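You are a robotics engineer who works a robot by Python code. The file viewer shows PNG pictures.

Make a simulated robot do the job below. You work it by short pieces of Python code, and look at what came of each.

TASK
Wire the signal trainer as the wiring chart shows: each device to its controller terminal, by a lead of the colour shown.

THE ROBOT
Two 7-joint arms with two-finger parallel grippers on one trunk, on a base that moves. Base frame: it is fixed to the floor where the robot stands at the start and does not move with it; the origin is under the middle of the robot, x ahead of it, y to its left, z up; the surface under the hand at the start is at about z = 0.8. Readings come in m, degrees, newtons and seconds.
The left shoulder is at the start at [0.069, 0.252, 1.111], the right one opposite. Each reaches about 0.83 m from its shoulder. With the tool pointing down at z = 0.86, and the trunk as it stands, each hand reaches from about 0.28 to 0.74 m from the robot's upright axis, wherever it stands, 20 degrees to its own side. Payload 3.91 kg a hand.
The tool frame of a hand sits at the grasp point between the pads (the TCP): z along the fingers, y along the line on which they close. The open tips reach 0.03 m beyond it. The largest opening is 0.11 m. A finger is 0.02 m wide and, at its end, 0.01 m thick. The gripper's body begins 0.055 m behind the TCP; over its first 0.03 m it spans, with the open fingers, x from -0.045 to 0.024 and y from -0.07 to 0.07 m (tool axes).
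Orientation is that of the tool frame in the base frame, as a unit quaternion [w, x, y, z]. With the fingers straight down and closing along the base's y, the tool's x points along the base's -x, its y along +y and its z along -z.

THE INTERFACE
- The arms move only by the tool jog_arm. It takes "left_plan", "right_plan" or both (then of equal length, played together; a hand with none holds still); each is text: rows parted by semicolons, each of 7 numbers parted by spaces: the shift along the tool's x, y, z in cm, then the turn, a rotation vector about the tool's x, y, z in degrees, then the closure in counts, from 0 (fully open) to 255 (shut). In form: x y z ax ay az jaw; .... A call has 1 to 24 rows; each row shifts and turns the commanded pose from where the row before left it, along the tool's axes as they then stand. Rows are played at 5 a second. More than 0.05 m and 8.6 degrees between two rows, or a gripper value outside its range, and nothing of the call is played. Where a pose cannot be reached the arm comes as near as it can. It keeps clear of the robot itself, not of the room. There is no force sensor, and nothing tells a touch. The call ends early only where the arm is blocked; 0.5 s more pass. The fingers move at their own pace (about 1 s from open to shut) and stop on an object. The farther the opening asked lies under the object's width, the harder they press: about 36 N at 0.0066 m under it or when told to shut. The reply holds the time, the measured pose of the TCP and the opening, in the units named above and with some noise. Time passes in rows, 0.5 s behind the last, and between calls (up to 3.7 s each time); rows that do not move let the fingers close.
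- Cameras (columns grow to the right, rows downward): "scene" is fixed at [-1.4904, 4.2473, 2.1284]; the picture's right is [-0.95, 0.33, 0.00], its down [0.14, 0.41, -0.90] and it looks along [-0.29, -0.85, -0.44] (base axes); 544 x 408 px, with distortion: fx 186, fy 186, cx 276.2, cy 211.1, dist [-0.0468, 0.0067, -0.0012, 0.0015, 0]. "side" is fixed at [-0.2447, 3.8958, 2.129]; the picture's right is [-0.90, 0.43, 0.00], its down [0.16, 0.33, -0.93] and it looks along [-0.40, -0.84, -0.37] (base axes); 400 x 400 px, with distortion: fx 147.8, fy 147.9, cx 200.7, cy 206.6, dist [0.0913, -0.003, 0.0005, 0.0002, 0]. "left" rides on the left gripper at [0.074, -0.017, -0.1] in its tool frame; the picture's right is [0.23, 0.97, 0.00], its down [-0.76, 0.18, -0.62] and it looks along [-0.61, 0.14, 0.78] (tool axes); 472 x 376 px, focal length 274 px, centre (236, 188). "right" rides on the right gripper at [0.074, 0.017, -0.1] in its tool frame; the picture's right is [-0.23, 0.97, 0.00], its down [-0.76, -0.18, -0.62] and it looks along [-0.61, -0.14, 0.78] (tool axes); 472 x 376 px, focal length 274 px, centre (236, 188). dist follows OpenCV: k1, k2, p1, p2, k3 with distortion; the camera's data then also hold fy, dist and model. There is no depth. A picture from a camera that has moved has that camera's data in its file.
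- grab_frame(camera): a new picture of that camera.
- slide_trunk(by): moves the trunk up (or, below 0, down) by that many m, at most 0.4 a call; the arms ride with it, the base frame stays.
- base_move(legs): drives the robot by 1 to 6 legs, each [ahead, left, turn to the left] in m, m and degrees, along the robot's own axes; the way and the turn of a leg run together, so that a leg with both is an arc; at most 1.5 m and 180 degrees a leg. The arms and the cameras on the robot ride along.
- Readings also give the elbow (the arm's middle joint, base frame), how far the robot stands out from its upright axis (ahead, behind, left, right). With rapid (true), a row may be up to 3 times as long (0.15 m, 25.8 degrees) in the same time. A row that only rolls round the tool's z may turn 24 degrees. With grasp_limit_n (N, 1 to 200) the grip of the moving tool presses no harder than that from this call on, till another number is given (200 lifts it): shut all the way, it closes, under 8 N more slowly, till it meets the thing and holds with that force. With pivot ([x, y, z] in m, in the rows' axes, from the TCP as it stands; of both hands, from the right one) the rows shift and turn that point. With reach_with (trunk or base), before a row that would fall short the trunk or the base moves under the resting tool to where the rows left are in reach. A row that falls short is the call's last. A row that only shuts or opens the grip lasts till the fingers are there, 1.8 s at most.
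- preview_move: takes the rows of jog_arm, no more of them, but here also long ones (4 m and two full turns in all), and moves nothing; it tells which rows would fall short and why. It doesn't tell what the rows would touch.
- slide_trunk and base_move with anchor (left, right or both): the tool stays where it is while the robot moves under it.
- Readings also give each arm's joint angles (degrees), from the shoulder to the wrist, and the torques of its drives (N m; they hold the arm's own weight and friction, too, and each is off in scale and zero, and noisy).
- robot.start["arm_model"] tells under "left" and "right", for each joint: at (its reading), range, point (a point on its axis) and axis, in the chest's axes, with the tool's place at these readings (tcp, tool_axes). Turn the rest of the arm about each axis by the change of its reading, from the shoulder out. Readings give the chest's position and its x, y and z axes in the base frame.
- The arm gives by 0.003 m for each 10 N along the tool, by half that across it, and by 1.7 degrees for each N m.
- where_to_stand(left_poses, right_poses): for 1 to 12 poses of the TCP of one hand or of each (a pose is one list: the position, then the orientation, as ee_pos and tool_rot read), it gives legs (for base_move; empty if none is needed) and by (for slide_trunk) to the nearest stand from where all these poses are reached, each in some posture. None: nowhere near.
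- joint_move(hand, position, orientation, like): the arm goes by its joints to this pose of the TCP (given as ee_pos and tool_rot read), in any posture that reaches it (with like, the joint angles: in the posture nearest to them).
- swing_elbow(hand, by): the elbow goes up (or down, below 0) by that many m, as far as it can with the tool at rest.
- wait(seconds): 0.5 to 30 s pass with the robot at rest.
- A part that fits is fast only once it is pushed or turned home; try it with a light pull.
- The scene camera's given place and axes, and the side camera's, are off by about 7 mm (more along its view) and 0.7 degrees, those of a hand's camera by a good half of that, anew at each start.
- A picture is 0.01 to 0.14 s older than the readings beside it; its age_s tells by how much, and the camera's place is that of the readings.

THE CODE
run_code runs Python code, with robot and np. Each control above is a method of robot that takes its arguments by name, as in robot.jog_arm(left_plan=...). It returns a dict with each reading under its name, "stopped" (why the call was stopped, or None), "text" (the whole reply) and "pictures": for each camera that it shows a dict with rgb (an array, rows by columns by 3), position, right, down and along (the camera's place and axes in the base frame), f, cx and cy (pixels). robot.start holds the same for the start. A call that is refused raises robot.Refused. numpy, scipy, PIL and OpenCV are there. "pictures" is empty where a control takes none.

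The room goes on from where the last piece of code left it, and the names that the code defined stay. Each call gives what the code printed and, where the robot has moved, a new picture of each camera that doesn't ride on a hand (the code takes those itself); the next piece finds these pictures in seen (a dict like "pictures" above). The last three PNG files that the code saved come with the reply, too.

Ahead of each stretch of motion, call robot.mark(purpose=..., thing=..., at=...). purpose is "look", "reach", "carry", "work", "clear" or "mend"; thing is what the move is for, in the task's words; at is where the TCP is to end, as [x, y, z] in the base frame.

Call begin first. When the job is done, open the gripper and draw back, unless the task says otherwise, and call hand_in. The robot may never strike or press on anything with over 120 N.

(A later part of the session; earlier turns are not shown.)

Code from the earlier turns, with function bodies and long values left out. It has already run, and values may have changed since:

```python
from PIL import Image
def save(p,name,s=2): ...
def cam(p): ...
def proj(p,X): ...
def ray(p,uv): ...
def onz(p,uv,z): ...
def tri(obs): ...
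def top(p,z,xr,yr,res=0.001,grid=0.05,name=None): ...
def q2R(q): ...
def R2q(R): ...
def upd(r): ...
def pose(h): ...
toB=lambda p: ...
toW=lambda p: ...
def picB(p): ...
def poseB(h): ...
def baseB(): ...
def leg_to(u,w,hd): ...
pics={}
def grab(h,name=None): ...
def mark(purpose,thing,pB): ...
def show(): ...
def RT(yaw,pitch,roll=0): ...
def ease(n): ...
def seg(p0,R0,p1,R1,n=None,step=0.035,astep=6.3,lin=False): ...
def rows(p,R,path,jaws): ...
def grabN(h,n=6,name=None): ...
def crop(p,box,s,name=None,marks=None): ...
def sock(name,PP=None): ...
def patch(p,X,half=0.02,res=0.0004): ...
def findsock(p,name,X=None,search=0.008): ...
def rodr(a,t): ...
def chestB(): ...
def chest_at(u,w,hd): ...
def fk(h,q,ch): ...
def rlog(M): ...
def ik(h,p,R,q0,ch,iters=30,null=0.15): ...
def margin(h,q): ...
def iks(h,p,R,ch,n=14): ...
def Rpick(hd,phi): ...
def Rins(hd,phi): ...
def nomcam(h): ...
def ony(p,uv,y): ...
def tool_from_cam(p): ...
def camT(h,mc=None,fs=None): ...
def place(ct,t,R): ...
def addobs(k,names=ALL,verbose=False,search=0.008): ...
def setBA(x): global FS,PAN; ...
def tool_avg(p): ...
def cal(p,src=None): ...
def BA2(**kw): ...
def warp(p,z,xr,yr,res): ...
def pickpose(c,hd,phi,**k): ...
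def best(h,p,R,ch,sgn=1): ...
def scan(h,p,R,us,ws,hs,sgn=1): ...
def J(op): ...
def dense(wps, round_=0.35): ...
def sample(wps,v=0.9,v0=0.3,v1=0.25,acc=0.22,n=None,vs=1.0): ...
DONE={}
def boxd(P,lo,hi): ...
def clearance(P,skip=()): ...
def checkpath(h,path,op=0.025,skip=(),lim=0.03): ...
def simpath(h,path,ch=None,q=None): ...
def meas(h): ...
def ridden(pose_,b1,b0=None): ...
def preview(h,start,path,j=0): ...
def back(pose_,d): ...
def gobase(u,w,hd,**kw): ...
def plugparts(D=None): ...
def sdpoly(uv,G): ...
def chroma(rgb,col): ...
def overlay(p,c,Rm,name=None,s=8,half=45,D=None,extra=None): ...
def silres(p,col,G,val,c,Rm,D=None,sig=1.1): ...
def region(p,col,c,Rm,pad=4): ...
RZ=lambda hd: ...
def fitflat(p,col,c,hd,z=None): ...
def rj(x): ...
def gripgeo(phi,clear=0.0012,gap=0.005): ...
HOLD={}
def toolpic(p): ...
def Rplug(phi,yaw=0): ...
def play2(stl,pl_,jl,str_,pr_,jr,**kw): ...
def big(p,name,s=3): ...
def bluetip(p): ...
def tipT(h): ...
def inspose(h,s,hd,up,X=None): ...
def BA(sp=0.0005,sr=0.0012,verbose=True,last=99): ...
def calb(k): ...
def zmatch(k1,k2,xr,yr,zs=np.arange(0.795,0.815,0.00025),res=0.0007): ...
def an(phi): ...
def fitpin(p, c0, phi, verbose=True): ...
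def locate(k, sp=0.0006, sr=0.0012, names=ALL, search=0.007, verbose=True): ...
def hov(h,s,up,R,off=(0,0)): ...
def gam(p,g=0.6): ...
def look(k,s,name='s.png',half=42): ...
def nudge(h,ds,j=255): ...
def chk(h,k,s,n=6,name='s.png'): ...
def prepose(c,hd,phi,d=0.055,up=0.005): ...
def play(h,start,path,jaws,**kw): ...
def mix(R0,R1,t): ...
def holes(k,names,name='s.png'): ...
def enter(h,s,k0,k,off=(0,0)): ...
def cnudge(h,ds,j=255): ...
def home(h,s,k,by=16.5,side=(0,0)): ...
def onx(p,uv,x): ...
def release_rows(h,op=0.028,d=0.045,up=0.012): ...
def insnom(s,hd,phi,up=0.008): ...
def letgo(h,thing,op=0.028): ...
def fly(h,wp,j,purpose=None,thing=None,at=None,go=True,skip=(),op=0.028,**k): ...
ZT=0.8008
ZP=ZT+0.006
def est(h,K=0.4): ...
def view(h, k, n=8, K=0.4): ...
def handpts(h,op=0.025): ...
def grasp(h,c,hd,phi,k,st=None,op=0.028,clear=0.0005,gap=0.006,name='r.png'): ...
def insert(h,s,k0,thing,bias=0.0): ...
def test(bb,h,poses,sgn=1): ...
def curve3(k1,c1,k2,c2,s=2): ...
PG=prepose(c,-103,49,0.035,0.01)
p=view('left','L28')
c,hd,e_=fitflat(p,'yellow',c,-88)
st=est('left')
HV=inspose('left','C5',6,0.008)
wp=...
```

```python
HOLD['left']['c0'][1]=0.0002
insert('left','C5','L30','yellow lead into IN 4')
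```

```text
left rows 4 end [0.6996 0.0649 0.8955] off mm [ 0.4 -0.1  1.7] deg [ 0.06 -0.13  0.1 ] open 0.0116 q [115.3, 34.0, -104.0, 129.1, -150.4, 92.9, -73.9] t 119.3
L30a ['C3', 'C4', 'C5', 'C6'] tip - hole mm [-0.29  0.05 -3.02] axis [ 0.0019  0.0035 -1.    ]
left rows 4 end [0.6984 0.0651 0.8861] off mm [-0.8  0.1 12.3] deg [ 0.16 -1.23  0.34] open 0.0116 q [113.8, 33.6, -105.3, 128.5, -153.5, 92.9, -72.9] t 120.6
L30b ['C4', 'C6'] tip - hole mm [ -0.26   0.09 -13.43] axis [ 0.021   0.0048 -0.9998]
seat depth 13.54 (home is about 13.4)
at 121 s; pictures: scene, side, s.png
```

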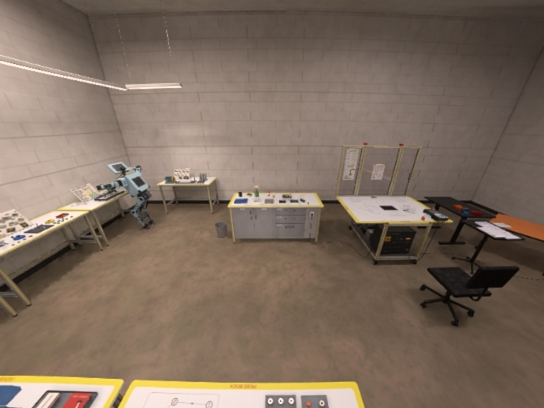

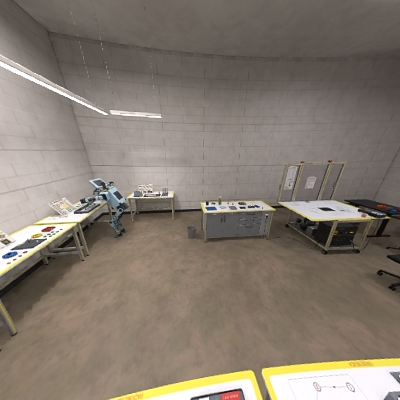

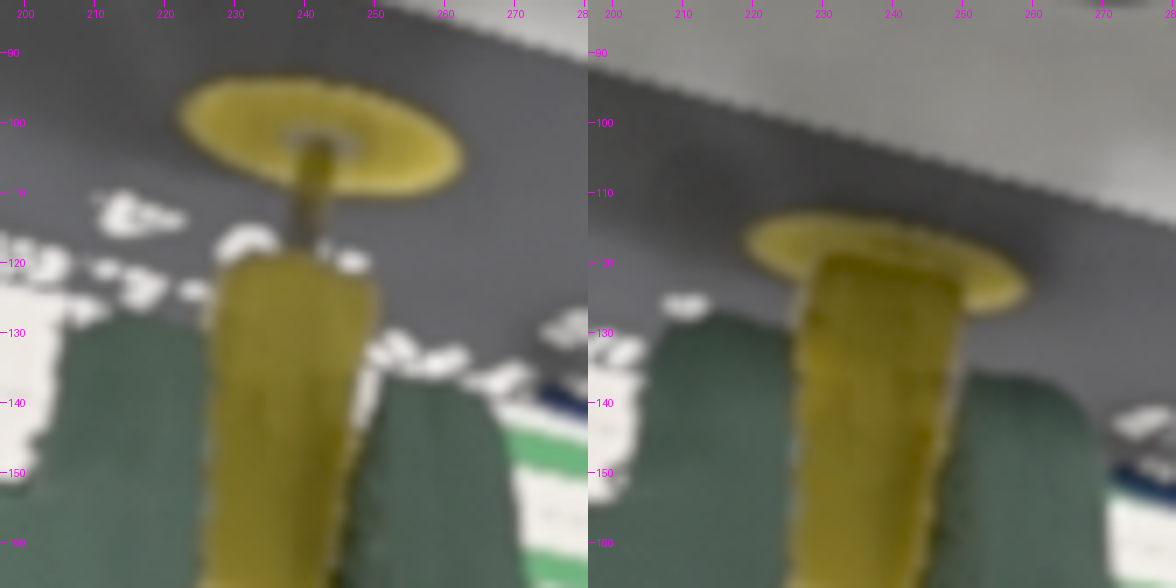

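```python
DONE['C5']='yellow'
e,b=letgo('left','yellow lead, first plug')
c=np.array([0.871,0.141,ZP]); PG=prepose(c,-88,45,0.035,0.01); W1=(PG[0]+[-0.005,0.01,0.11],PG[1])
fly('left',[e,b,(np.array([0.72,0.10,1.04]),mix(b[1],W1[1],0.4)),(W1[0]+[-0.02,0,0.05],mix(b[1],W1[1],0.9)),W1],J(0.028),'reach','yellow lead, second plug',pickpose(c,-88,45)[0],v0=0.2)
p=view('left','L31'); big(p,'l.png',2); top(p,ZP,(0.7,1.0),(0.0,0.4),res=0.0005,grid=0.02,name='s.png')
```

```text
left rows 2 end [0.6999 0.0669 0.8865] off mm [0.7 1.9 0.9] deg [-0.38 -0.36 -0.18] open 0.028 q [114.2, 34.4, -104.8, 128.8, -152.3, 91.8, -73.5] t 121.3
20 rows; finger-plugs 10mm@0 ; err 0.000 margin 9 jump 9 elbowz 1.09 q [114, 37, -78, 50, -55, 83, -76] ; every row is in reach
left rows 20 end [0.8656 0.1953 0.9765] off mm [1.1 0.6 1.8] deg [-0.2  -0.01 -0.23] open 0.028 q [109.3, 35.4, -63.9, 49.9, -65.7, 88.0, -74.0] t 125.8
L31 ['D3', 'D5', 'D6', 'D7', 'D8', 'C2', 'C3', 'C4', 'C6'] [ 0.2  0.7 -0.  -1.   1.7 -1.4]
at 126 s; pictures: scene, side, l.png, s.png
```

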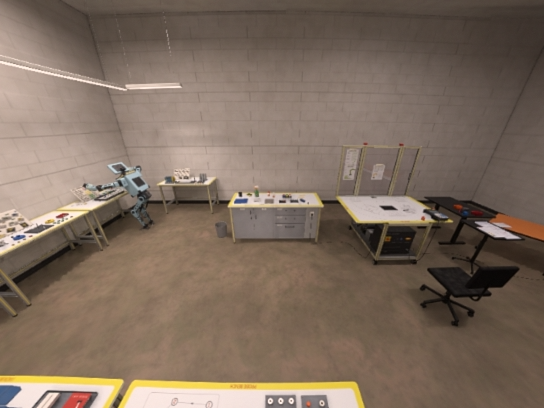

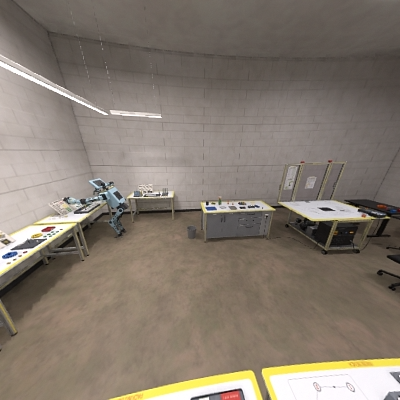

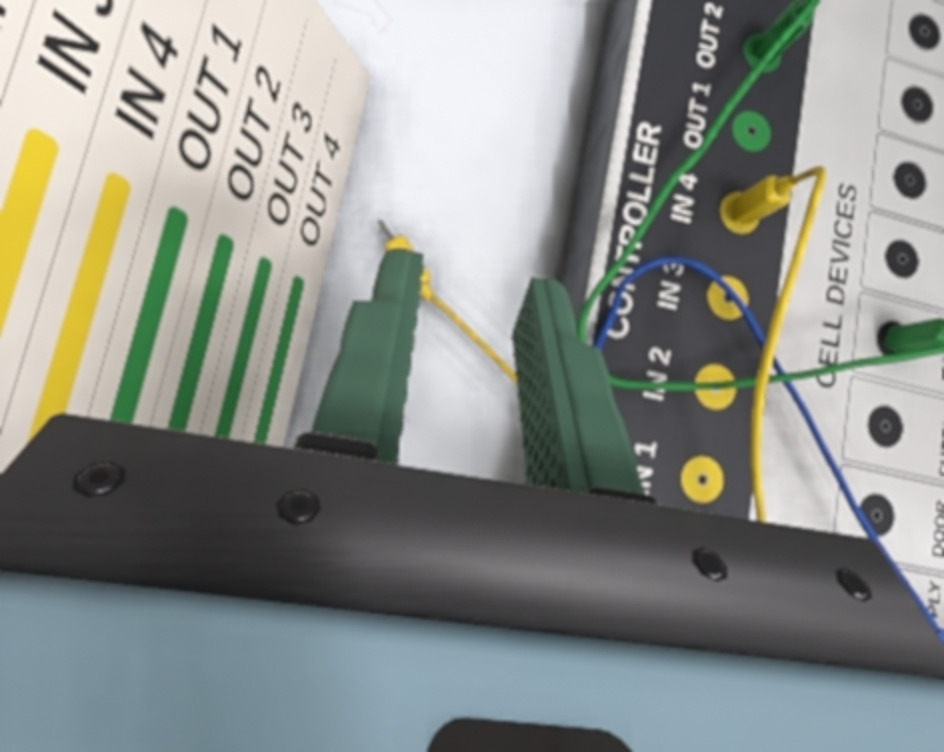

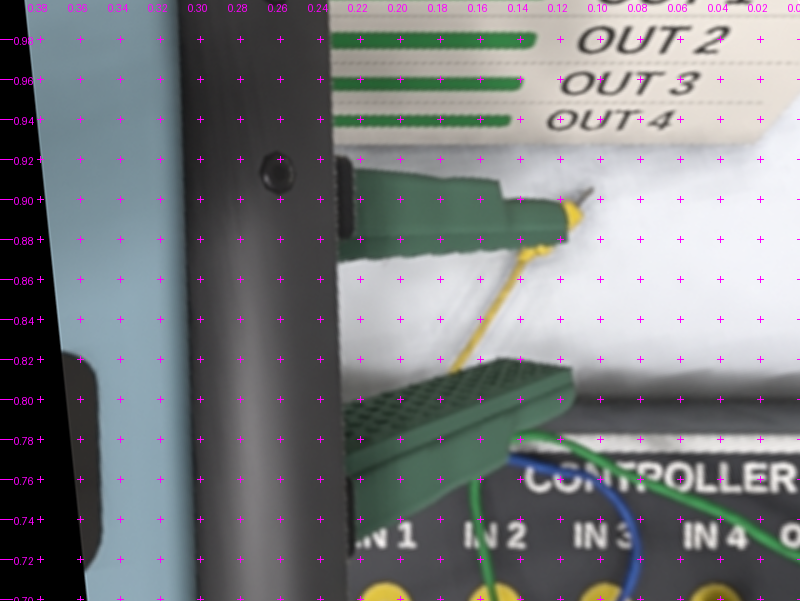

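```python
c=np.array([0.886,0.124,ZP])
for hd,phi in[(-45,50),(-45,55),(-57,50),(-60,48),(-60,52)]: print(hd,phi,checkpath('left',[pickpose(c,hd,phi)],0.028))
PG=prepose(c,-57,50,0.04,0.008); st=pics['L31']['ba']
fly('left',[st,(PG[0]+[0.003,0.003,0.05],PG[1]),PG],J(0.028),'reach','yellow lead, second plug',pickpose(c,-57,50)[0],v=0.7,v1=0.15)
p=view('left','L32'); big(p,'l.png',2); c,hd,e_=fitflat(p,'yellow',c,-45); print(c,hd,e_); overlay(p,c,RZ(hd),'s.png',s=6,half=45)
```

```text
-45 50 finger-bench 1mm@0, finger-chart 24mm@0, body-panel 2mm@0
-45 55 finger-bench 1mm@0, finger-chart 23mm@0, body-panel 8mm@0
-57 50 finger-bench 1mm@0, finger-chart 23mm@0, body-panel 7mm@0
-60 48 finger-bench 1mm@0, finger-chart 23mm@0, body-panel 8mm@0
-60 52 finger-bench 1mm@0, finger-chart 23mm@0, body-panel 10mm@0
9 rows;  ; err 0.000 margin 30 jump 9 elbowz 1.03 q [100, 44, -74, 77, -84, 54, -32] ; every row is in reach
left rows 9 end [0.8631 0.1595 0.8695] off mm [ 0.7 -0.8 -0.2] deg [ 0.   -0.05 -0.17] open 0.028 q [99.3, 43.5, -73.2, 77.1, -84.5, 54.0, -32.4] t 128.0
[0.886  0.1237 0.8068] -44.48754998194925 0.09289918869029794
at 128 s; pictures: scene, side, l.png, s.png
```

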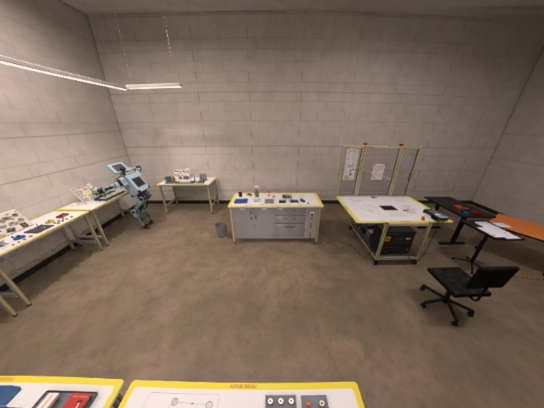

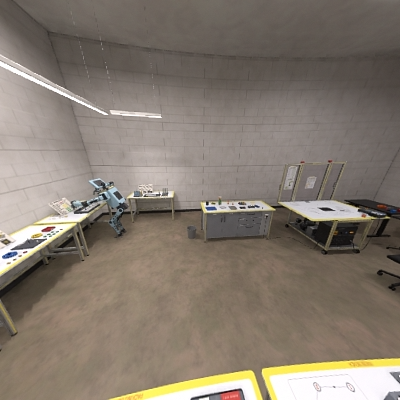

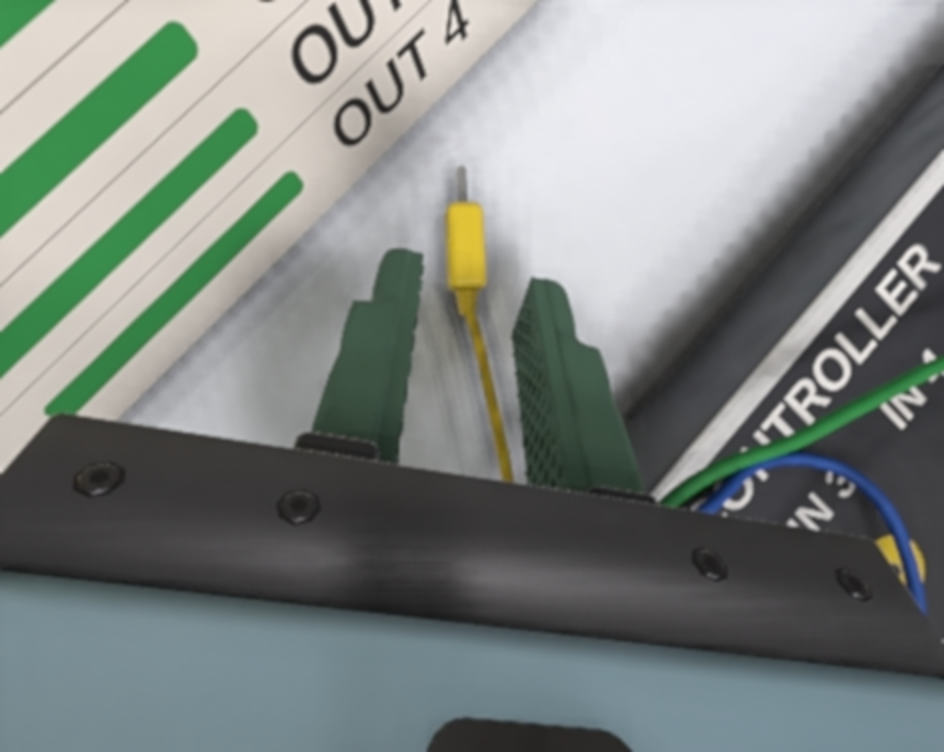

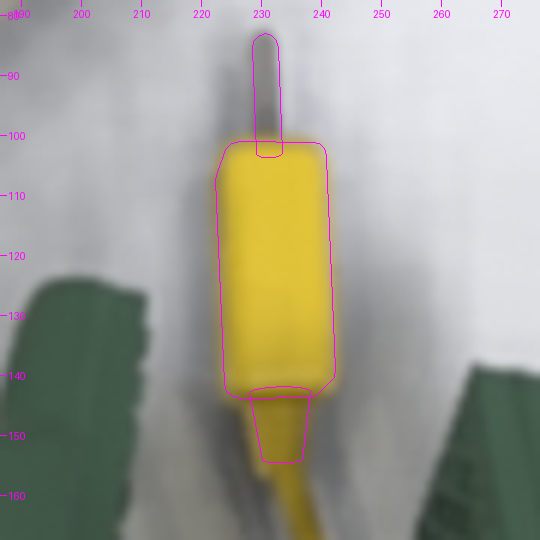

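```python
_fitpin=fitpin
def fitpin(p,c0,phi):
    c=_fitpin(p,c0,phi); y0=Y0[p['hand']]; c[1]=y0+np.clip(c[1]-y0,-0.0005,0.0005)*0.4; return c
Y0={'left':0.00005,'right':0.0}
grasp('left',c,-57,50,'L33',st=pics['L32']['ba'])
st=est('left'); HV=inspose('left','D2',0,0.008); b2=[0.09,0.08,0]
W1=ridden((HV[0]+[0.01,0,0.11],HV[1]),baseB(),b2); print(W1[0])
wp=[st,(st[0]+[-0.005,0.005,0.09],st[1]),(np.array([0.79,0.11,1.04]),mix(st[1],W1[1],0.5)),W1]
fly('left',wp,255,'carry','yellow lead to DOOR SWITCH',HV[0],op=0.012)
gobase(*b2)
p=view('left','L34',4,K=1); big(p,'l.png',2)
fly('left',[pics['L34']['ba'],(HV[0]+[-0.003,0,0.04],HV[1]),HV],255,'carry','yellow lead to DOOR SWITCH',op=0.012,v=0.6,v1=0.1,acc=0.2)
t,R,e=chk('left','L35','D2',8); big(pics['L35'],'l.png',2)
```

```text
body-panel 6mm@4, finger-bench 0mm@4
left rows 7 end [0.876  0.1391 0.8306] off mm [ 0.1 -0.1  0.2] deg [-0.07 -0.29  0.07] open 0.0116 q [96.6, 38.4, -73.9, 71.1, -85.8, 50.6, -34.6] t 129.8
by readings a 18.28 n -23.88 y 0.15; nominal a 18.56 n -23.59
pin fit: shift [ 1.53 -0.14] rms 0.22 a 19.95 n -23.34 y -0.14
[0.7203 0.0674 1.016 ]
23 rows;  ; err 0.000 margin 15 jump 4 elbowz 1.01 q [134, 38, -99, 129, -131, 85, -85] ; every row is in reach
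left rows 23 end [0.7203 0.0664 1.0156] off mm [ 0.1 -1.  -0.4] deg [0.12 0.04 0.17] open 0.0116 q [133.3, 38.0, -98.1, 129.3, -131.4, 86.3, -84.9] t 134.9
base [ 0.092  0.077 -0.2  ] stands [0.548, 0.302, 0.501, 0.619] t 137.1
L34 ['C0'] [-0.4 -0.1 -0.6 -0.3  0.6  0.1]
6 rows; finger-plugs 26mm@4, finger-panel 29mm@4 ; err 0.000 margin 12 jump 5 elbowz 1.11 q [123, 37, -109, 130, -149, 84, -76] ; every row is in reach
left rows 6 end [0.5992 0.2085 0.9065] off mm [-0.1 -0.6  0.5] deg [-0.11 -0.06  0.08] open 0.0116 q [119.8, 37.2, -107.7, 129.8, -151.0, 84.5, -76.9] t 138.8
L35 ['D0', 'D2', 'D3'] tip - hole mm [-0.08  0.22  8.12] axis [ 0.001  -0.0016 -1.    ]
at 139 s; pictures: scene, side, r.png, s.png, l.png
```

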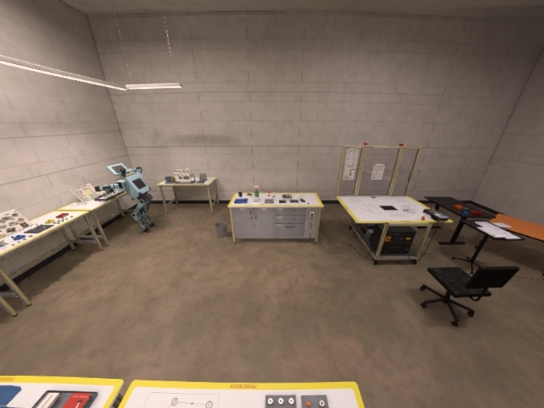

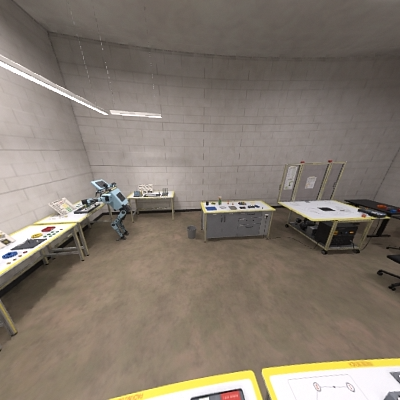

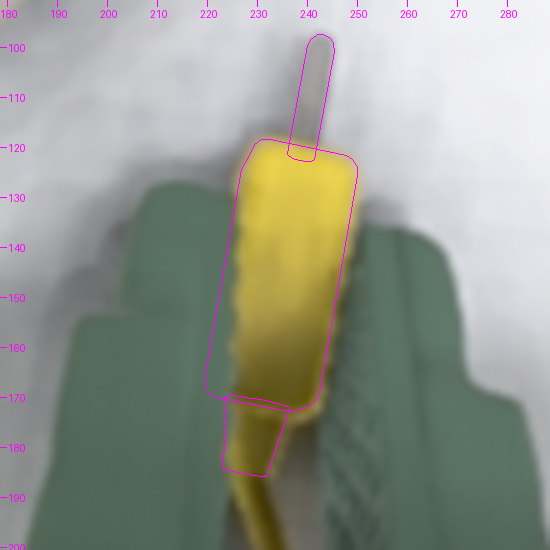

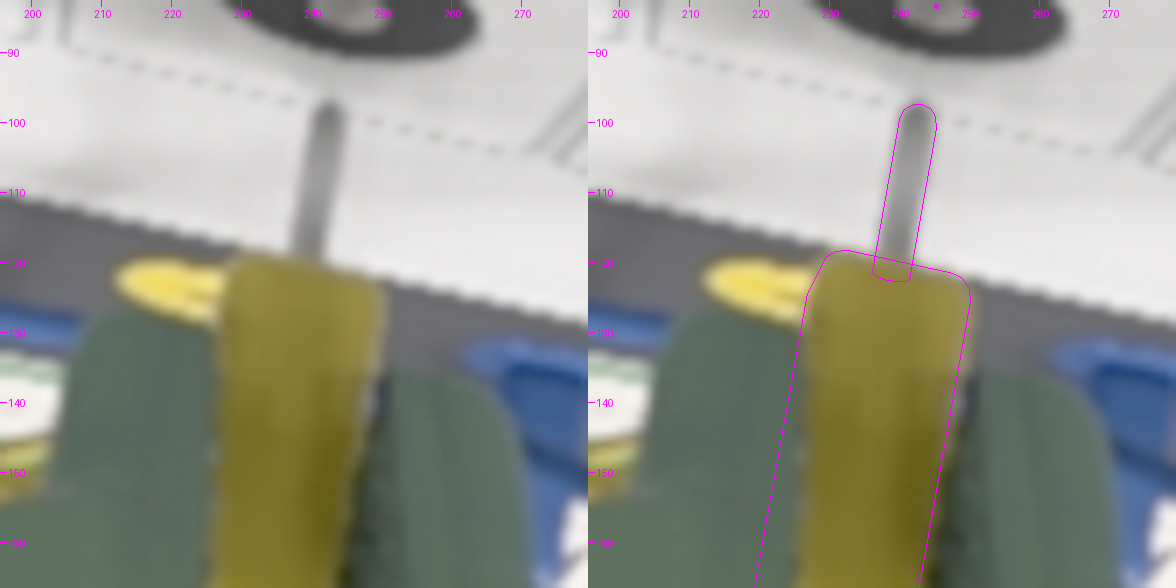

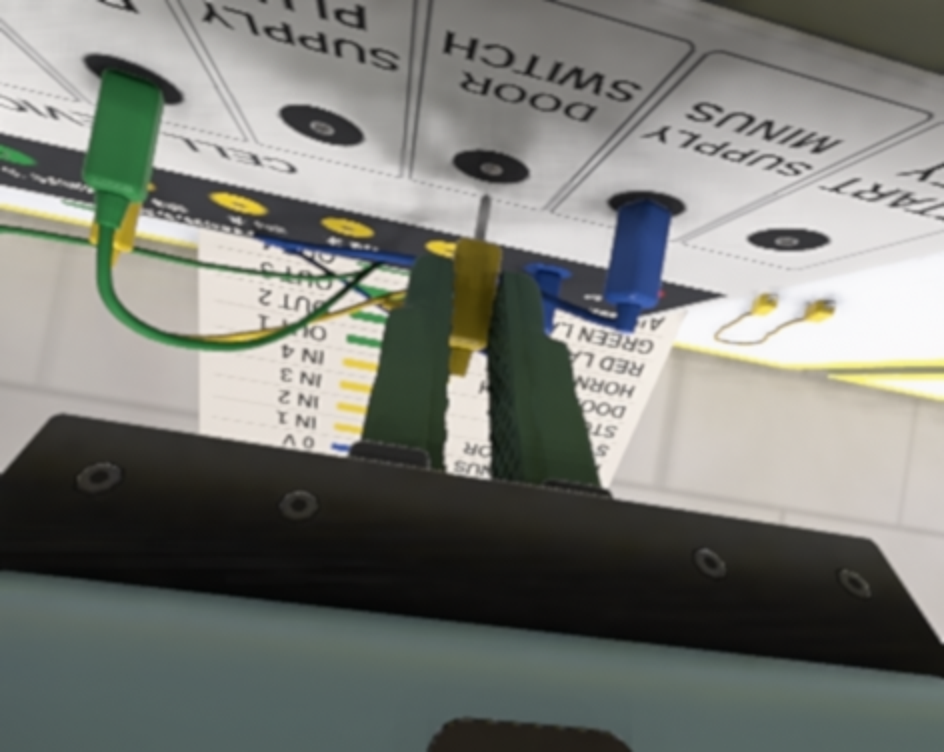

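```python
insert('left','D2','L35','yellow lead into DOOR SWITCH')
print('Y4 outer phi 46'); scan('left',*pickpose([0.841,0.499,ZP],-157,46),[0.2,0.25,0.3],[0.3,0.4,0.5,0.6,0.7],[-20,-35,-50])
print('C3 from front'); scan('left',*insnom('C3',0,46),[0.1,0.2,0.25],[0.1,0.2,0.3,0.4,0.5],[0,-20])
print('C3 from left'); scan('left',*insnom('C3',-90,46),[0.2,0.25,0.3],[0.3,0.4,0.5,0.6,0.7],[-20,-35,-50])
print('D0 from left'); scan('left',*insnom('D0',-90,46),[0.2,0.25,0.3],[0.3,0.4,0.5,0.6,0.7],[-20,-35,-50])
```

```text
left rows 5 end [0.5988 0.21   0.8938] off mm [-0.5  0.8  0.8] deg [ 0.07 -0.1   0.02] open 0.0116 q [119.2, 36.6, -109.5, 129.1, -152.7, 83.7, -75.6] t 140.0
L35a ['D0', 'D2', 'D3', 'D4'] tip - hole mm [-0.11  0.12 -3.57] axis [ 0.0029  0.     -1.    ]
left rows 4 end [0.5977 0.2086 0.8844] off mm [-1.5 -0.6 11.4] deg [ 0.02 -1.28  0.18] open 0.0116 q [117.5, 36.2, -110.5, 128.5, -156.0, 84.0, -74.5] t 141.0
L35b ['D0', 'D1', 'D3'] tip - hole mm [  0.    -0.11 -13.45] axis [ 0.0234 -0.0014 -0.9997]
seat depth 13.45 (home is about 13.4)
Y4 outer phi 46
      w:  0.30  0.40  0.50  0.60  0.70
 -20 0.20     -     -     -     -     -
 -20 0.25    13    17    18     -     -
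 -20 0.30    18    23    26    26     -
 -35 0.20    11    16    18    17     -
 -35 0.25    17    22    26    27    20
 -35 0.30    23    28    32    34    33
 -50 0.20    16    20    24    26    24
 -50 0.25    26    29    31    33    33
 -50 0.30    29    38    38    40    40
C3 from front
      w:  0.10  0.20  0.30  0.40  0.50
   0 0.10    26    27    10     -     -
   0 0.20    20    26    10     -     -
   0 0.25    12    23     8     -     -
 -20 0.10    19    27    33    19     -
 -20 0.20     2    16    25    16     0
 -20 0.25     -    10    23    12     -
C3 from left
      w:  0.30  0.40  0.50  0.60  0.70
 -20 0.20     -     -     -     8     -
 -20 0.25     6    13     3     6     -
 -20 0.30    16    30    25     4     -
 -35 0.20     0     9     8     -    10
 -35 0.25    11    23    27    15     4
 -35 0.30     3    16    33    31     5
 -50 0.20    10    12    21    18     9
 -50 0.25     0    10    25    32    18
 -50 0.30     -     3    18    36    32
D0 from left
      w:  0.30  0.40  0.50  0.60  0.70
 -20 0.20     3    12    24    29    13
 -20 0.25     -     4    17    34    18
 -20 0.30     -     -    11    29    16
 -35 0.20     -     -    10    26    36
 -35 0.25     -     -     3    20    35
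 -35 0.30     -     -     -    15    30
 -50 0.20     -     -     -    12    29
 -50 0.25     -     -     -     6    25
 -50 0.30     -     -     -     2    22
at 141 s; pictures: scene, side, s.png
```

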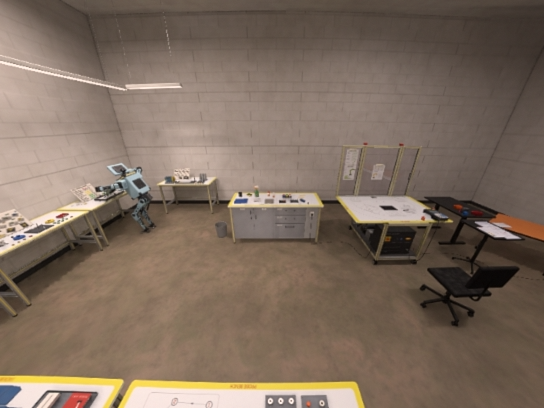

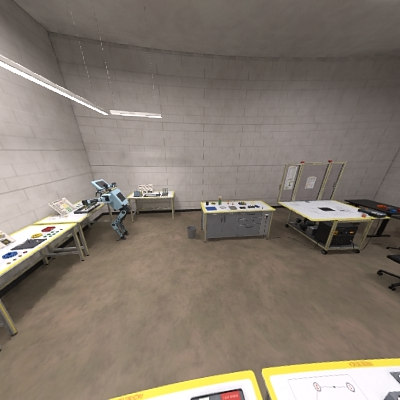

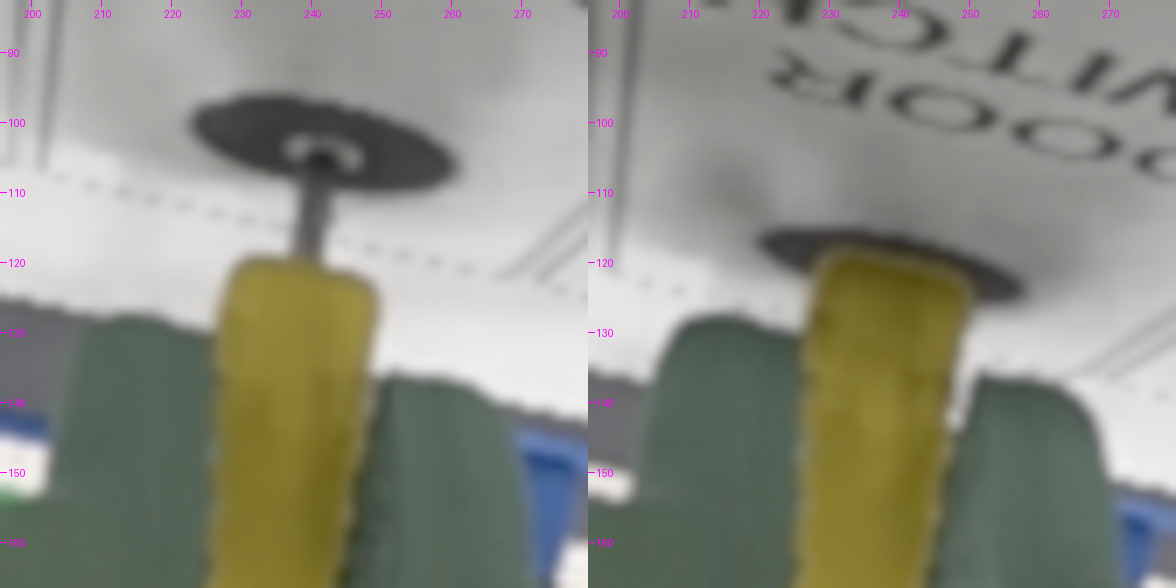

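```python
DONE['D2']='yellow'
print('knee',tri([(calb('L19'),np.array([810,210])/2),(calb('L26'),np.array([765,293])/2)]),'base was',[0.066,-0.059])
print('foot',onz(calb('L19'),np.array([690,320])/2,0.02))
c=np.array([0.841,0.499,ZP])
for bb in([0.24,0.36,-36],[0.22,0.4,-42]):
    test(bb,'left',[('pick',pickpose(c,-153,46)),('pre',prepose(c,-153,46,0.035,0.015))])
for bb in([0.14,0.25,-10],[0.16,0.28,-15],[0.18,0.3,-20]):
    test(bb,'left',[('D0',insnom('D0',-50,46)),('D0',insnom('D0',-25,46)),('2nd -30',pickpose([0.85,0.47,ZP],-30,40)),('2nd 20',pickpose([0.85,0.47,ZP],20,40)),('C3',insnom('C3',0,40))])
```

```text
knee (array([0.1077, 0.0367, 0.3667]), [array([-1.3,  0.1]), array([ 1.1, -0.1])]) base was [0.066, -0.059]
foot [0.0663 0.088  0.02  ]
[0.24, 0.36, -36]
    pick (22, [103, 74, -95, 73, -50, 93, -125]) finger-bench 1mm@0
    pre (15, [110, 73, -98, 68, -50, 100, -125]) 
[0.22, 0.4, -42]
    pick (23, [101, 77, -94, 72, -49, 92, -124]) finger-bench 1mm@0
    pre (16, [109, 77, -96, 67, -49, 99, -124]) 
[0.14, 0.25, -10]
    D0 (5, [105, 62, -91, 138, -138, 52, -130]) finger-panel 27mm@0, finger-plugs 24mm@0
    D0 (1, [111, 49, -100, 142, -152, 79, -93]) finger-panel 27mm@0, finger-plugs 21mm@0
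    2nd -30 (40, [79, 59, -63, 93, -123, 34, 18]) finger-bench 1mm@0, body-bench 29mm@0
    2nd 20 (13, [114, 44, -110, 95, -151, 70, 105]) finger-bench 1mm@0, body-bench 29mm@0
    C3 (32, [126, 10, -108, 98, -125, 81, -73]) finger-panel 27mm@0
[0.16, 0.28, -15]
    D0 None finger-panel 27mm@0, finger-plugs 24mm@0
    D0 None finger-panel 27mm@0, finger-plugs 21mm@0
    2nd -30 (29, [70, 66, -57, 103, -134, 36, 31]) finger-bench 1mm@0, body-bench 29mm@0
    2nd 20 (11, [113, 50, -111, 104, -152, 77, 110]) finger-bench 1mm@0, body-bench 29mm@0
    C3 (32, [129, 10, -111, 102, -123, 83, -66]) finger-panel 27mm@0
[0.18, 0.3, -20]
    D0 None finger-panel 27mm@0, finger-plugs 24mm@0
    D0 None finger-panel 27mm@0, finger-plugs 21mm@0
    2nd -30 (21, [58, 73, -48, 112, -143, 36, 43]) finger-bench 1mm@0, body-bench 29mm@0
    2nd 20 (10, [112, 56, -110, 112, -154, 83, 113]) finger-bench 1mm@0, body-bench 29mm@0
    C3 (29, [130, 12, -112, 106, -122, 86, -60]) finger-panel 27mm@0
at 141 s; pictures: none, as the robot has not moved
```

```python
b3=[0.24,0.36,-36]; PG=prepose(c,-153,46,0.035,0.012); UP=(PG[0]+[-0.03,-0.01,0.13],mix(PG[1],RT(0,0),0.2))
W1=ridden(UP,baseB(),b3); print(W1[0])
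_,_,_,e,b=release_rows('left')
wp=[e,b,(np.array([0.55,0.3,1.0]),mix(b[1],W1[1],0.35)),W1]
path=fly('left',wp,J(0.028),go=False,v0=0.2)
rest=[ridden(P,baseB(),b3) for P in sample([UP,PG,pickpose(c,-153,46)])[0]]; pv=preview('left',e,path+rest); print(pv); assert pv.startswith('every')
e,b=letgo('left','yellow lead, second plug'); wp[0]=e
fly('left',wp,J(0.028),'reach','yellow lead, first plug',pickpose(c,-153,46)[0],v0=0.2)
gobase(*b3)
p=view('left','L36',6,K=1); big(p,'r.png',2)
c,hd,e_=fitflat(p,'yellow',c,-157); print(c,hd,e_); overlay(p,c,RZ(hd),'s.png',s=6,half=45)
```

```text
[0.4993 0.554  0.9974]
17 rows; finger-plugs 10mm@0 ; err 0.000 margin 7 jump 11 elbowz 1.10 q [125, 80, -91, 86, -55, 108, -109] ; every row is in reach
every row is in reach
left rows 2 end [0.5999 0.209  0.8842] off mm [ 0.7 -0.2  0.3] deg [ 0.15 -0.05 -0.16] open 0.0278 q [117.9, 36.3, -110.1, 128.5, -154.4, 83.4, -75.3] t 141.8
17 rows; finger-plugs 10mm@0 ; err 0.000 margin 6 jump 11 elbowz 1.10 q [125, 80, -90, 87, -55, 108, -109] ; every row is in reach
left rows 17 end [0.5007 0.554  0.9975] off mm [1.5 0.  0.2] deg [ 0.18 -0.1  -0.18] open 0.0278 q [123.1, 80.3, -88.7, 86.7, -56.0, 108.1, -109.3] t 145.7
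base [  0.241   0.363 -36.2  ] stands [0.54, 0.298, 0.66, 0.62] t 149.2
[0.8386 0.4968 0.8068] -156.862005767671 0.0655593106913237
at 149 s; pictures: scene, side, r.png, s.png
```

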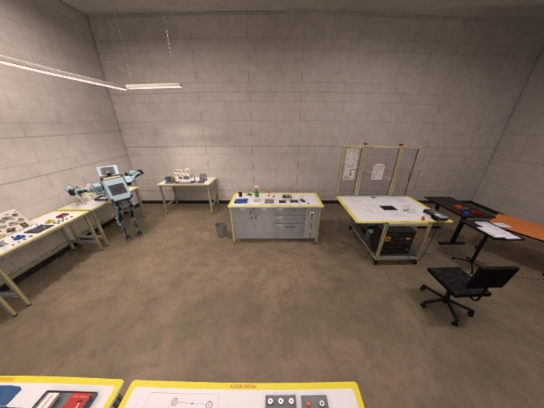

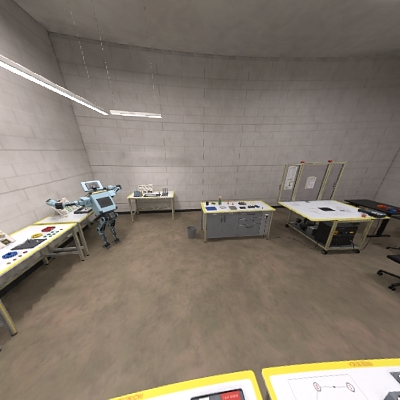

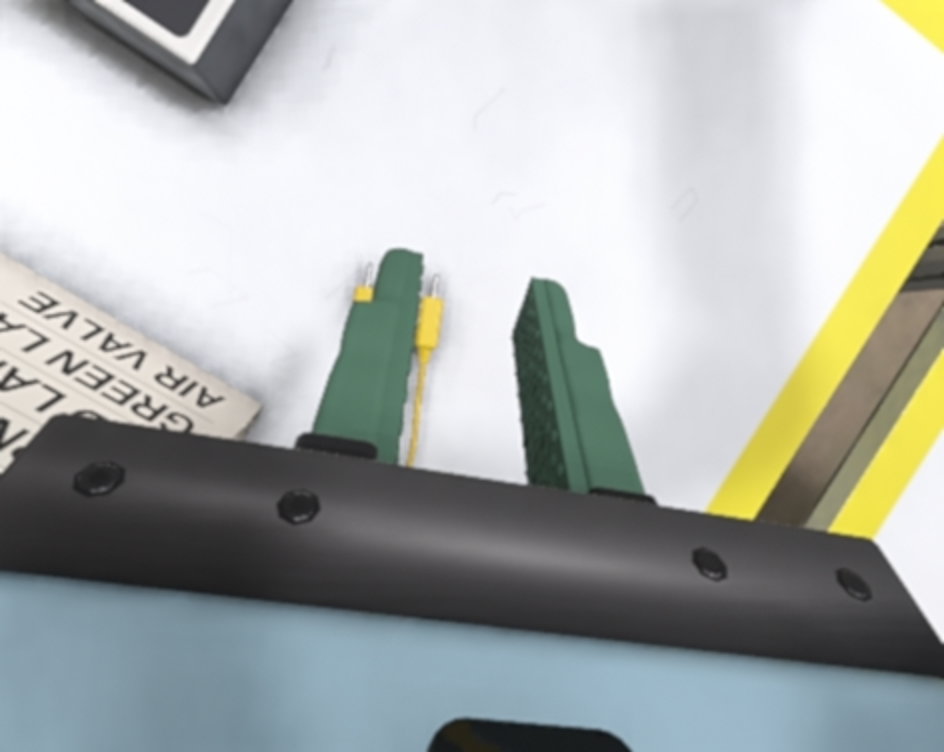

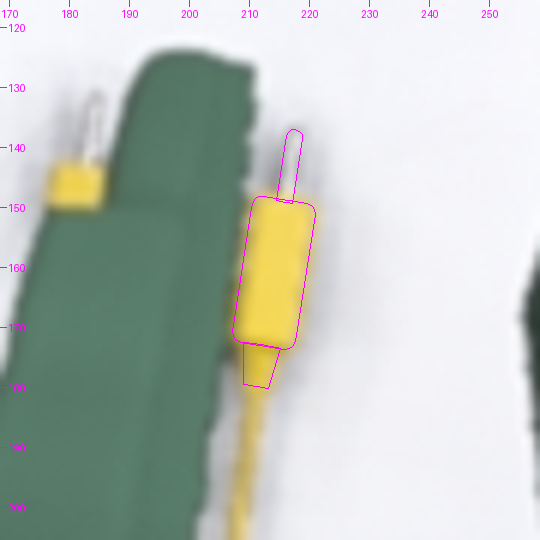

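```python
def pick(h,col,c,hd,phi,k,st,thing,dh=0,d=0.035,up=0.01,op=0.028,via=None,go=True):
    PG=prepose(c,hd+dh,phi,d,up)
    fly(h,[st]+(via or [])+[(PG[0]+[0,0,0.045],PG[1]),PG],J(op),'reach',thing,pickpose(c,hd+dh,phi)[0],v=0.8,v1=0.15)
    p=view(h,k,K=0.5); c2,hd2,e_=fitflat(p,col,c,hd); print('plug',c2,hd2,e_); overlay(p,c2,RZ(hd2),'s.png',s=5,half=50)
    if go and np.linalg.norm(c2[:2]-np.array(c)[:2])<0.006 and abs(hd2-hd)<7 and e_<0.16:
        grasp(h,c2,hd2+dh,phi,k+'g',st=pics[k]['ba'],op=op)
        Image.fromarray(np.hstack([np.array(Image.open('s.png')),np.array(Image.open('r.png'))[25:525]])).save('s.png'); import os; os.remove('r.png')
    else: print('NOT GRASPED'); big(p,'l.png',2)
    return c2,hd2
pick('left','yellow',c,hd,46,'L37',pics['L36']['ba'],'yellow lead, first plug',dh=3)
print(fitflat(calb('L37'),'yellow',(0.855,0.463),-157))
```

```text
7 rows;  ; err 0.000 margin 8 jump 6 elbowz 1.09 q [108, 72, -97, 67, -50, 99, -126] ; every row is in reach
left rows 7 end [0.8773 0.5169 0.8649] off mm [ 0.2  1.2 -0.5] deg [-0.    0.03 -0.25] open 0.0278 q [105.4, 72.3, -93.0, 67.4, -51.5, 99.6, -125.2] t 151.0
plug [0.8376 0.4971 0.8068] -156.256346645544 0.05521331614444645
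finger-bench 0mm@4
left rows 7 end [0.8558 0.5063 0.8293] off mm [ 0.7  0.4 -0.2] deg [-0.01 -0.    0.11] open 0.012 q [101.7, 73.0, -95.3, 72.2, -50.2, 92.0, -124.8] t 152.7
by readings a 20.42 n -22.49 y 0.02; nominal a 19.67 n -22.68
pin fit: shift [ 0.15 -0.41] rms 0.56 a 20.20 n -22.43 y -0.41
(array([0.853 , 0.4621, 0.8068]), np.float64(-156.38503992670846), np.float64(0.05028441877510978))
at 153 s; pictures: scene, side, s.png
```

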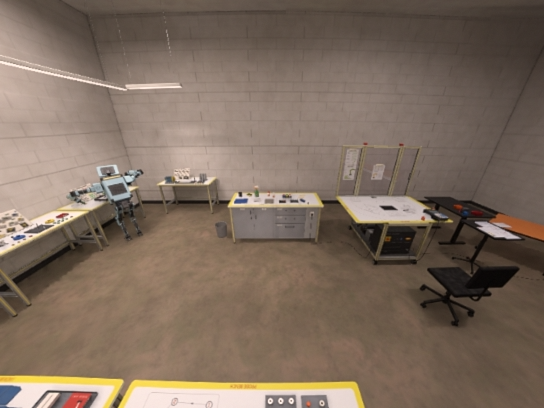

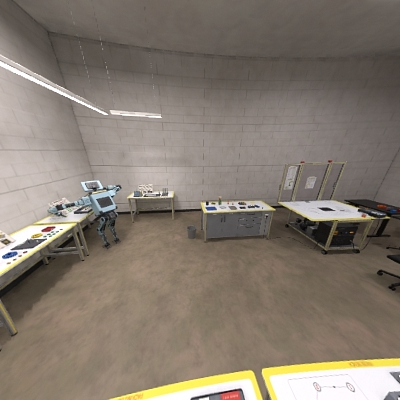

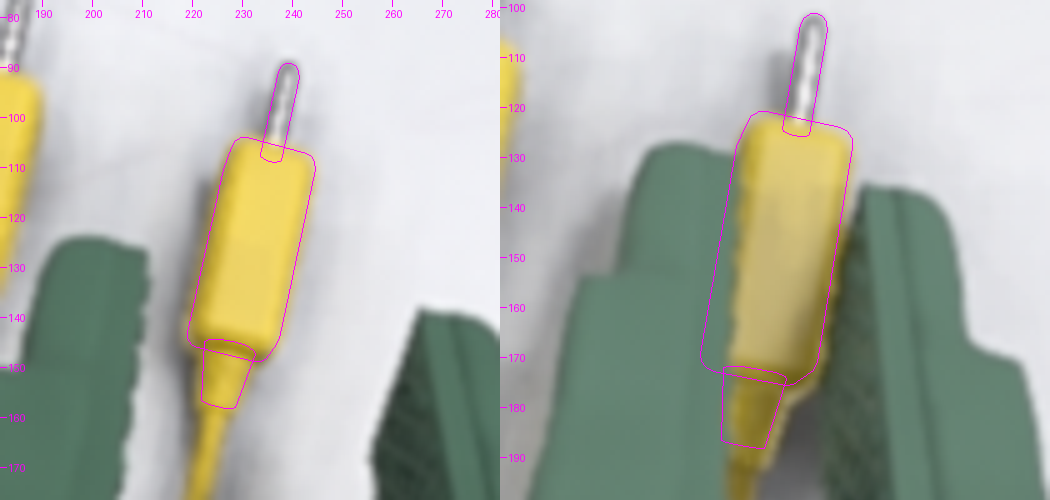

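```python
st=est('left'); b4=[0.07,0.32,-22]; HV=inspose('left','D0',-30,0.008)
W1=(np.array([0.79,0.45,0.95]),mix(st[1],HV[1],0.45)); W1r=ridden(W1,b4); print(W1r[0])
test(b4,'left',[('D0',HV),('2nd -50',pickpose([0.85,0.47,ZP],-50,40)),('2nd 20',pickpose([0.85,0.47,ZP],20,40)),('C3',insnom('C3',0,40))])
wp=[st,(st[0]+[0,0.0,0.07],st[1]),W1]; path=fly('left',wp,255,go=False,op=0.012)
rest=[ridden(P,baseB(),b4) for P in sample([W1r,(HV[0]+[-0.015,0.02,0.05],HV[1]),HV])[0]]; pv=preview('left',st,path+rest,255); print(pv); assert pv.startswith('every')
fly('left',wp,255,'carry','yellow lead to START KEY',HV[0],op=0.012)
gobase(*b4)
fly('left',[meas('left'),(HV[0]+[-0.015,0.02,0.05],HV[1]),HV],255,'carry','yellow lead to START KEY',op=0.012,v1=0.1,acc=0.2)
t,R,e=chk('left','L38','D0',8); big(pics['L38'],'l.png',2)
```

```text
[0.5812 0.5389 0.95  ]
[0.07, 0.32, -22]
    D0 (9, [111, 55, -96, 135, -149, 73, -98]) finger-panel 29mm@0, finger-plugs 22mm@0
    2nd -50 (60, [79, 62, -58, 76, -82, 35, -32]) finger-bench 1mm@0, body-bench 29mm@0
    2nd 20 (16, [113, 48, -110, 87, -147, 69, 105]) finger-bench 1mm@0, body-bench 29mm@0
    C3 (37, [125, 15, -109, 86, -124, 78, -78]) finger-panel 27mm@0
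10 rows;  ; err 0.000 margin 19 jump 9 elbowz 1.08 q [115, 88, -83, 123, -81, 83, -108] ; every row is in reach
every row is in reach
10 rows;  ; err 0.000 margin 19 jump 9 elbowz 1.08 q [115, 88, -83, 123, -81, 83, -108] ; every row is in reach
left rows 10 end [0.7895 0.4488 0.9501] off mm [-0.5 -1.2  0.1] deg [-0.01 -0.03  0.04] open 0.012 q [115.4, 88.0, -81.9, 122.9, -80.6, 83.7, -107.8] t 155.0
base [  0.067   0.32  -21.8  ] stands [0.54, 0.3, 0.65, 0.62] t 157.2
13 rows; finger-panel 29mm@11, finger-plugs 29mm@11 ; err 0.000 margin 4 jump 8 elbowz 1.06 q [106, 55, -91, 134, -149, 74, -101] ; every row is in reach
left rows 13 end [0.6033 0.3132 0.9051] off mm [-0.3 -1.2 -1.2] deg [-0.21  0.11 -0.25] open 0.012 q [106.1, 55.4, -91.2, 134.3, -148.5, 73.8, -101.0] t 160.0
L38 ['D0', 'D1', 'D3'] tip - hole mm [-1.13 -1.19  7.04] axis [-0.002 -0.004 -1.   ]
at 160 s; pictures: scene, side, s.png, l.png
```

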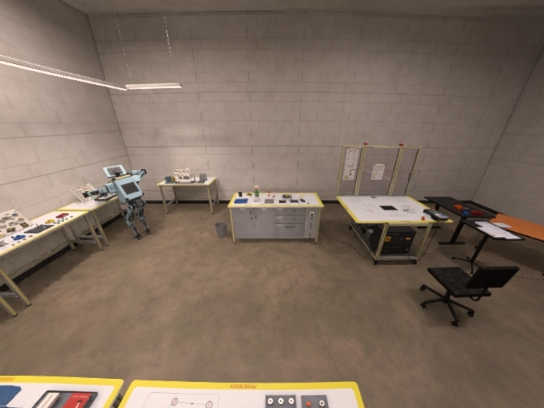

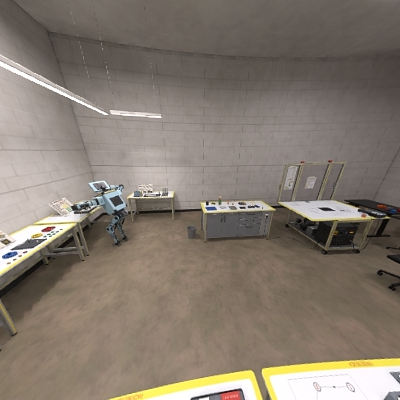

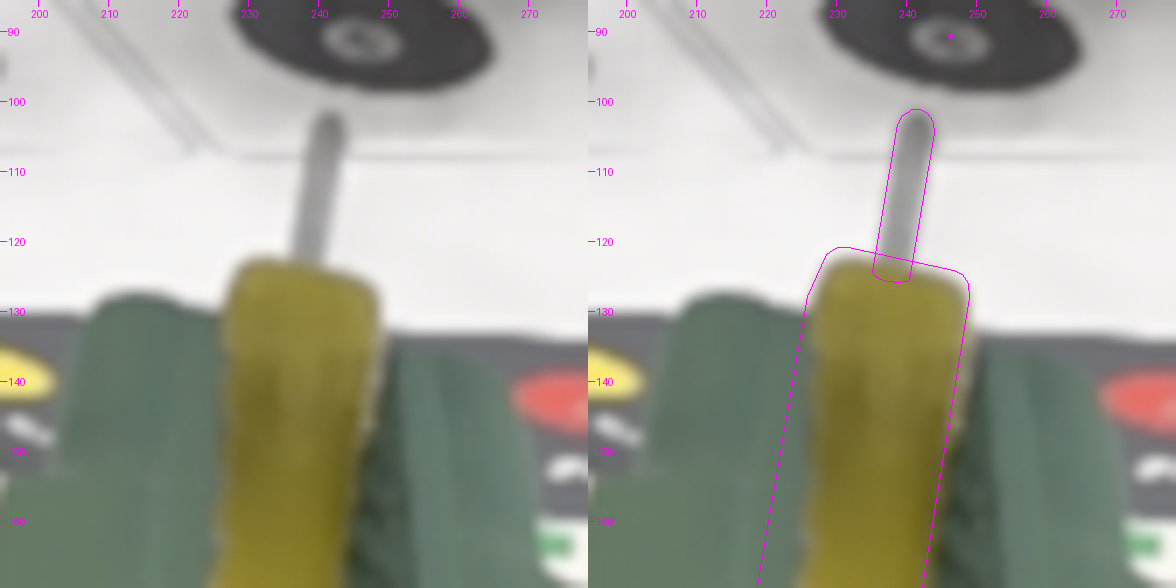

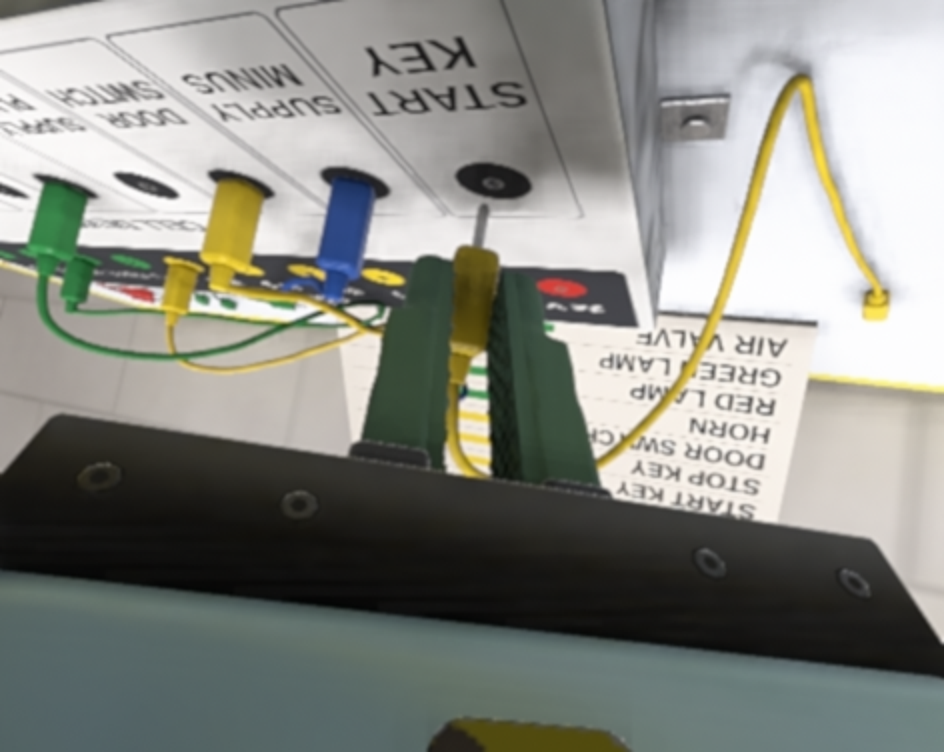

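```python
insert('left','D0','L38','yellow lead into START KEY')
p=calb('L38'); c=onz(p,(437.5,152.5),ZP); print(c,onz(p,(427,128),ZT+0.002),onz(p,(400,38),ZT+0.002))
for h0 in(-10,15,35): print(fitflat(p,'yellow',c,h0))
c,hd,_=fitflat(p,'yellow',c,10); overlay(p,c,RZ(hd),'r.png',s=10,half=25)
```

```text
left rows 5 end [0.6047 0.3143 0.8951] off mm [ 0.9 -0.4  1.9] deg [-0.22 -0.06  0.  ] open 0.012 q [104.8, 55.7, -91.8, 133.6, -150.4, 72.5, -100.7] t 161.2
L38a ['D0', 'D3'] tip - hole mm [ 0.79 -0.39 -3.06] axis [-0.001  -0.0082 -1.    ]
left rows 4 end [0.6023 0.3154 0.8845] off mm [-1.5  0.7 11.3] deg [-0.6  -1.24 -0.05] open 0.012 q [102.6, 55.5, -92.5, 133.2, -154.5, 71.8, -99.7] t 162.2
no sockets seen
L38b [] tip - hole mm [ -0.5    0.19 -13.2 ] axis [ 0.0195 -0.0144 -0.9997]
seat depth 13.44 (home is about 13.4)
[0.8632 0.458  0.8068] [0.7955 0.4303 0.8028] [0.653  0.3814 0.8028]
(array([0.8635, 0.4582, 0.8068]), np.float64(14.79864718401599), np.float64(0.15462783490488438))
(array([0.8635, 0.4582, 0.8068]), np.float64(14.798572826078138), np.float64(0.15409740512549314))
(array([0.8635, 0.4582, 0.8068]), np.float64(14.797279093455508), np.float64(0.15397675434256364))
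at 162 s; pictures: scene, side, s.png, r.png
```

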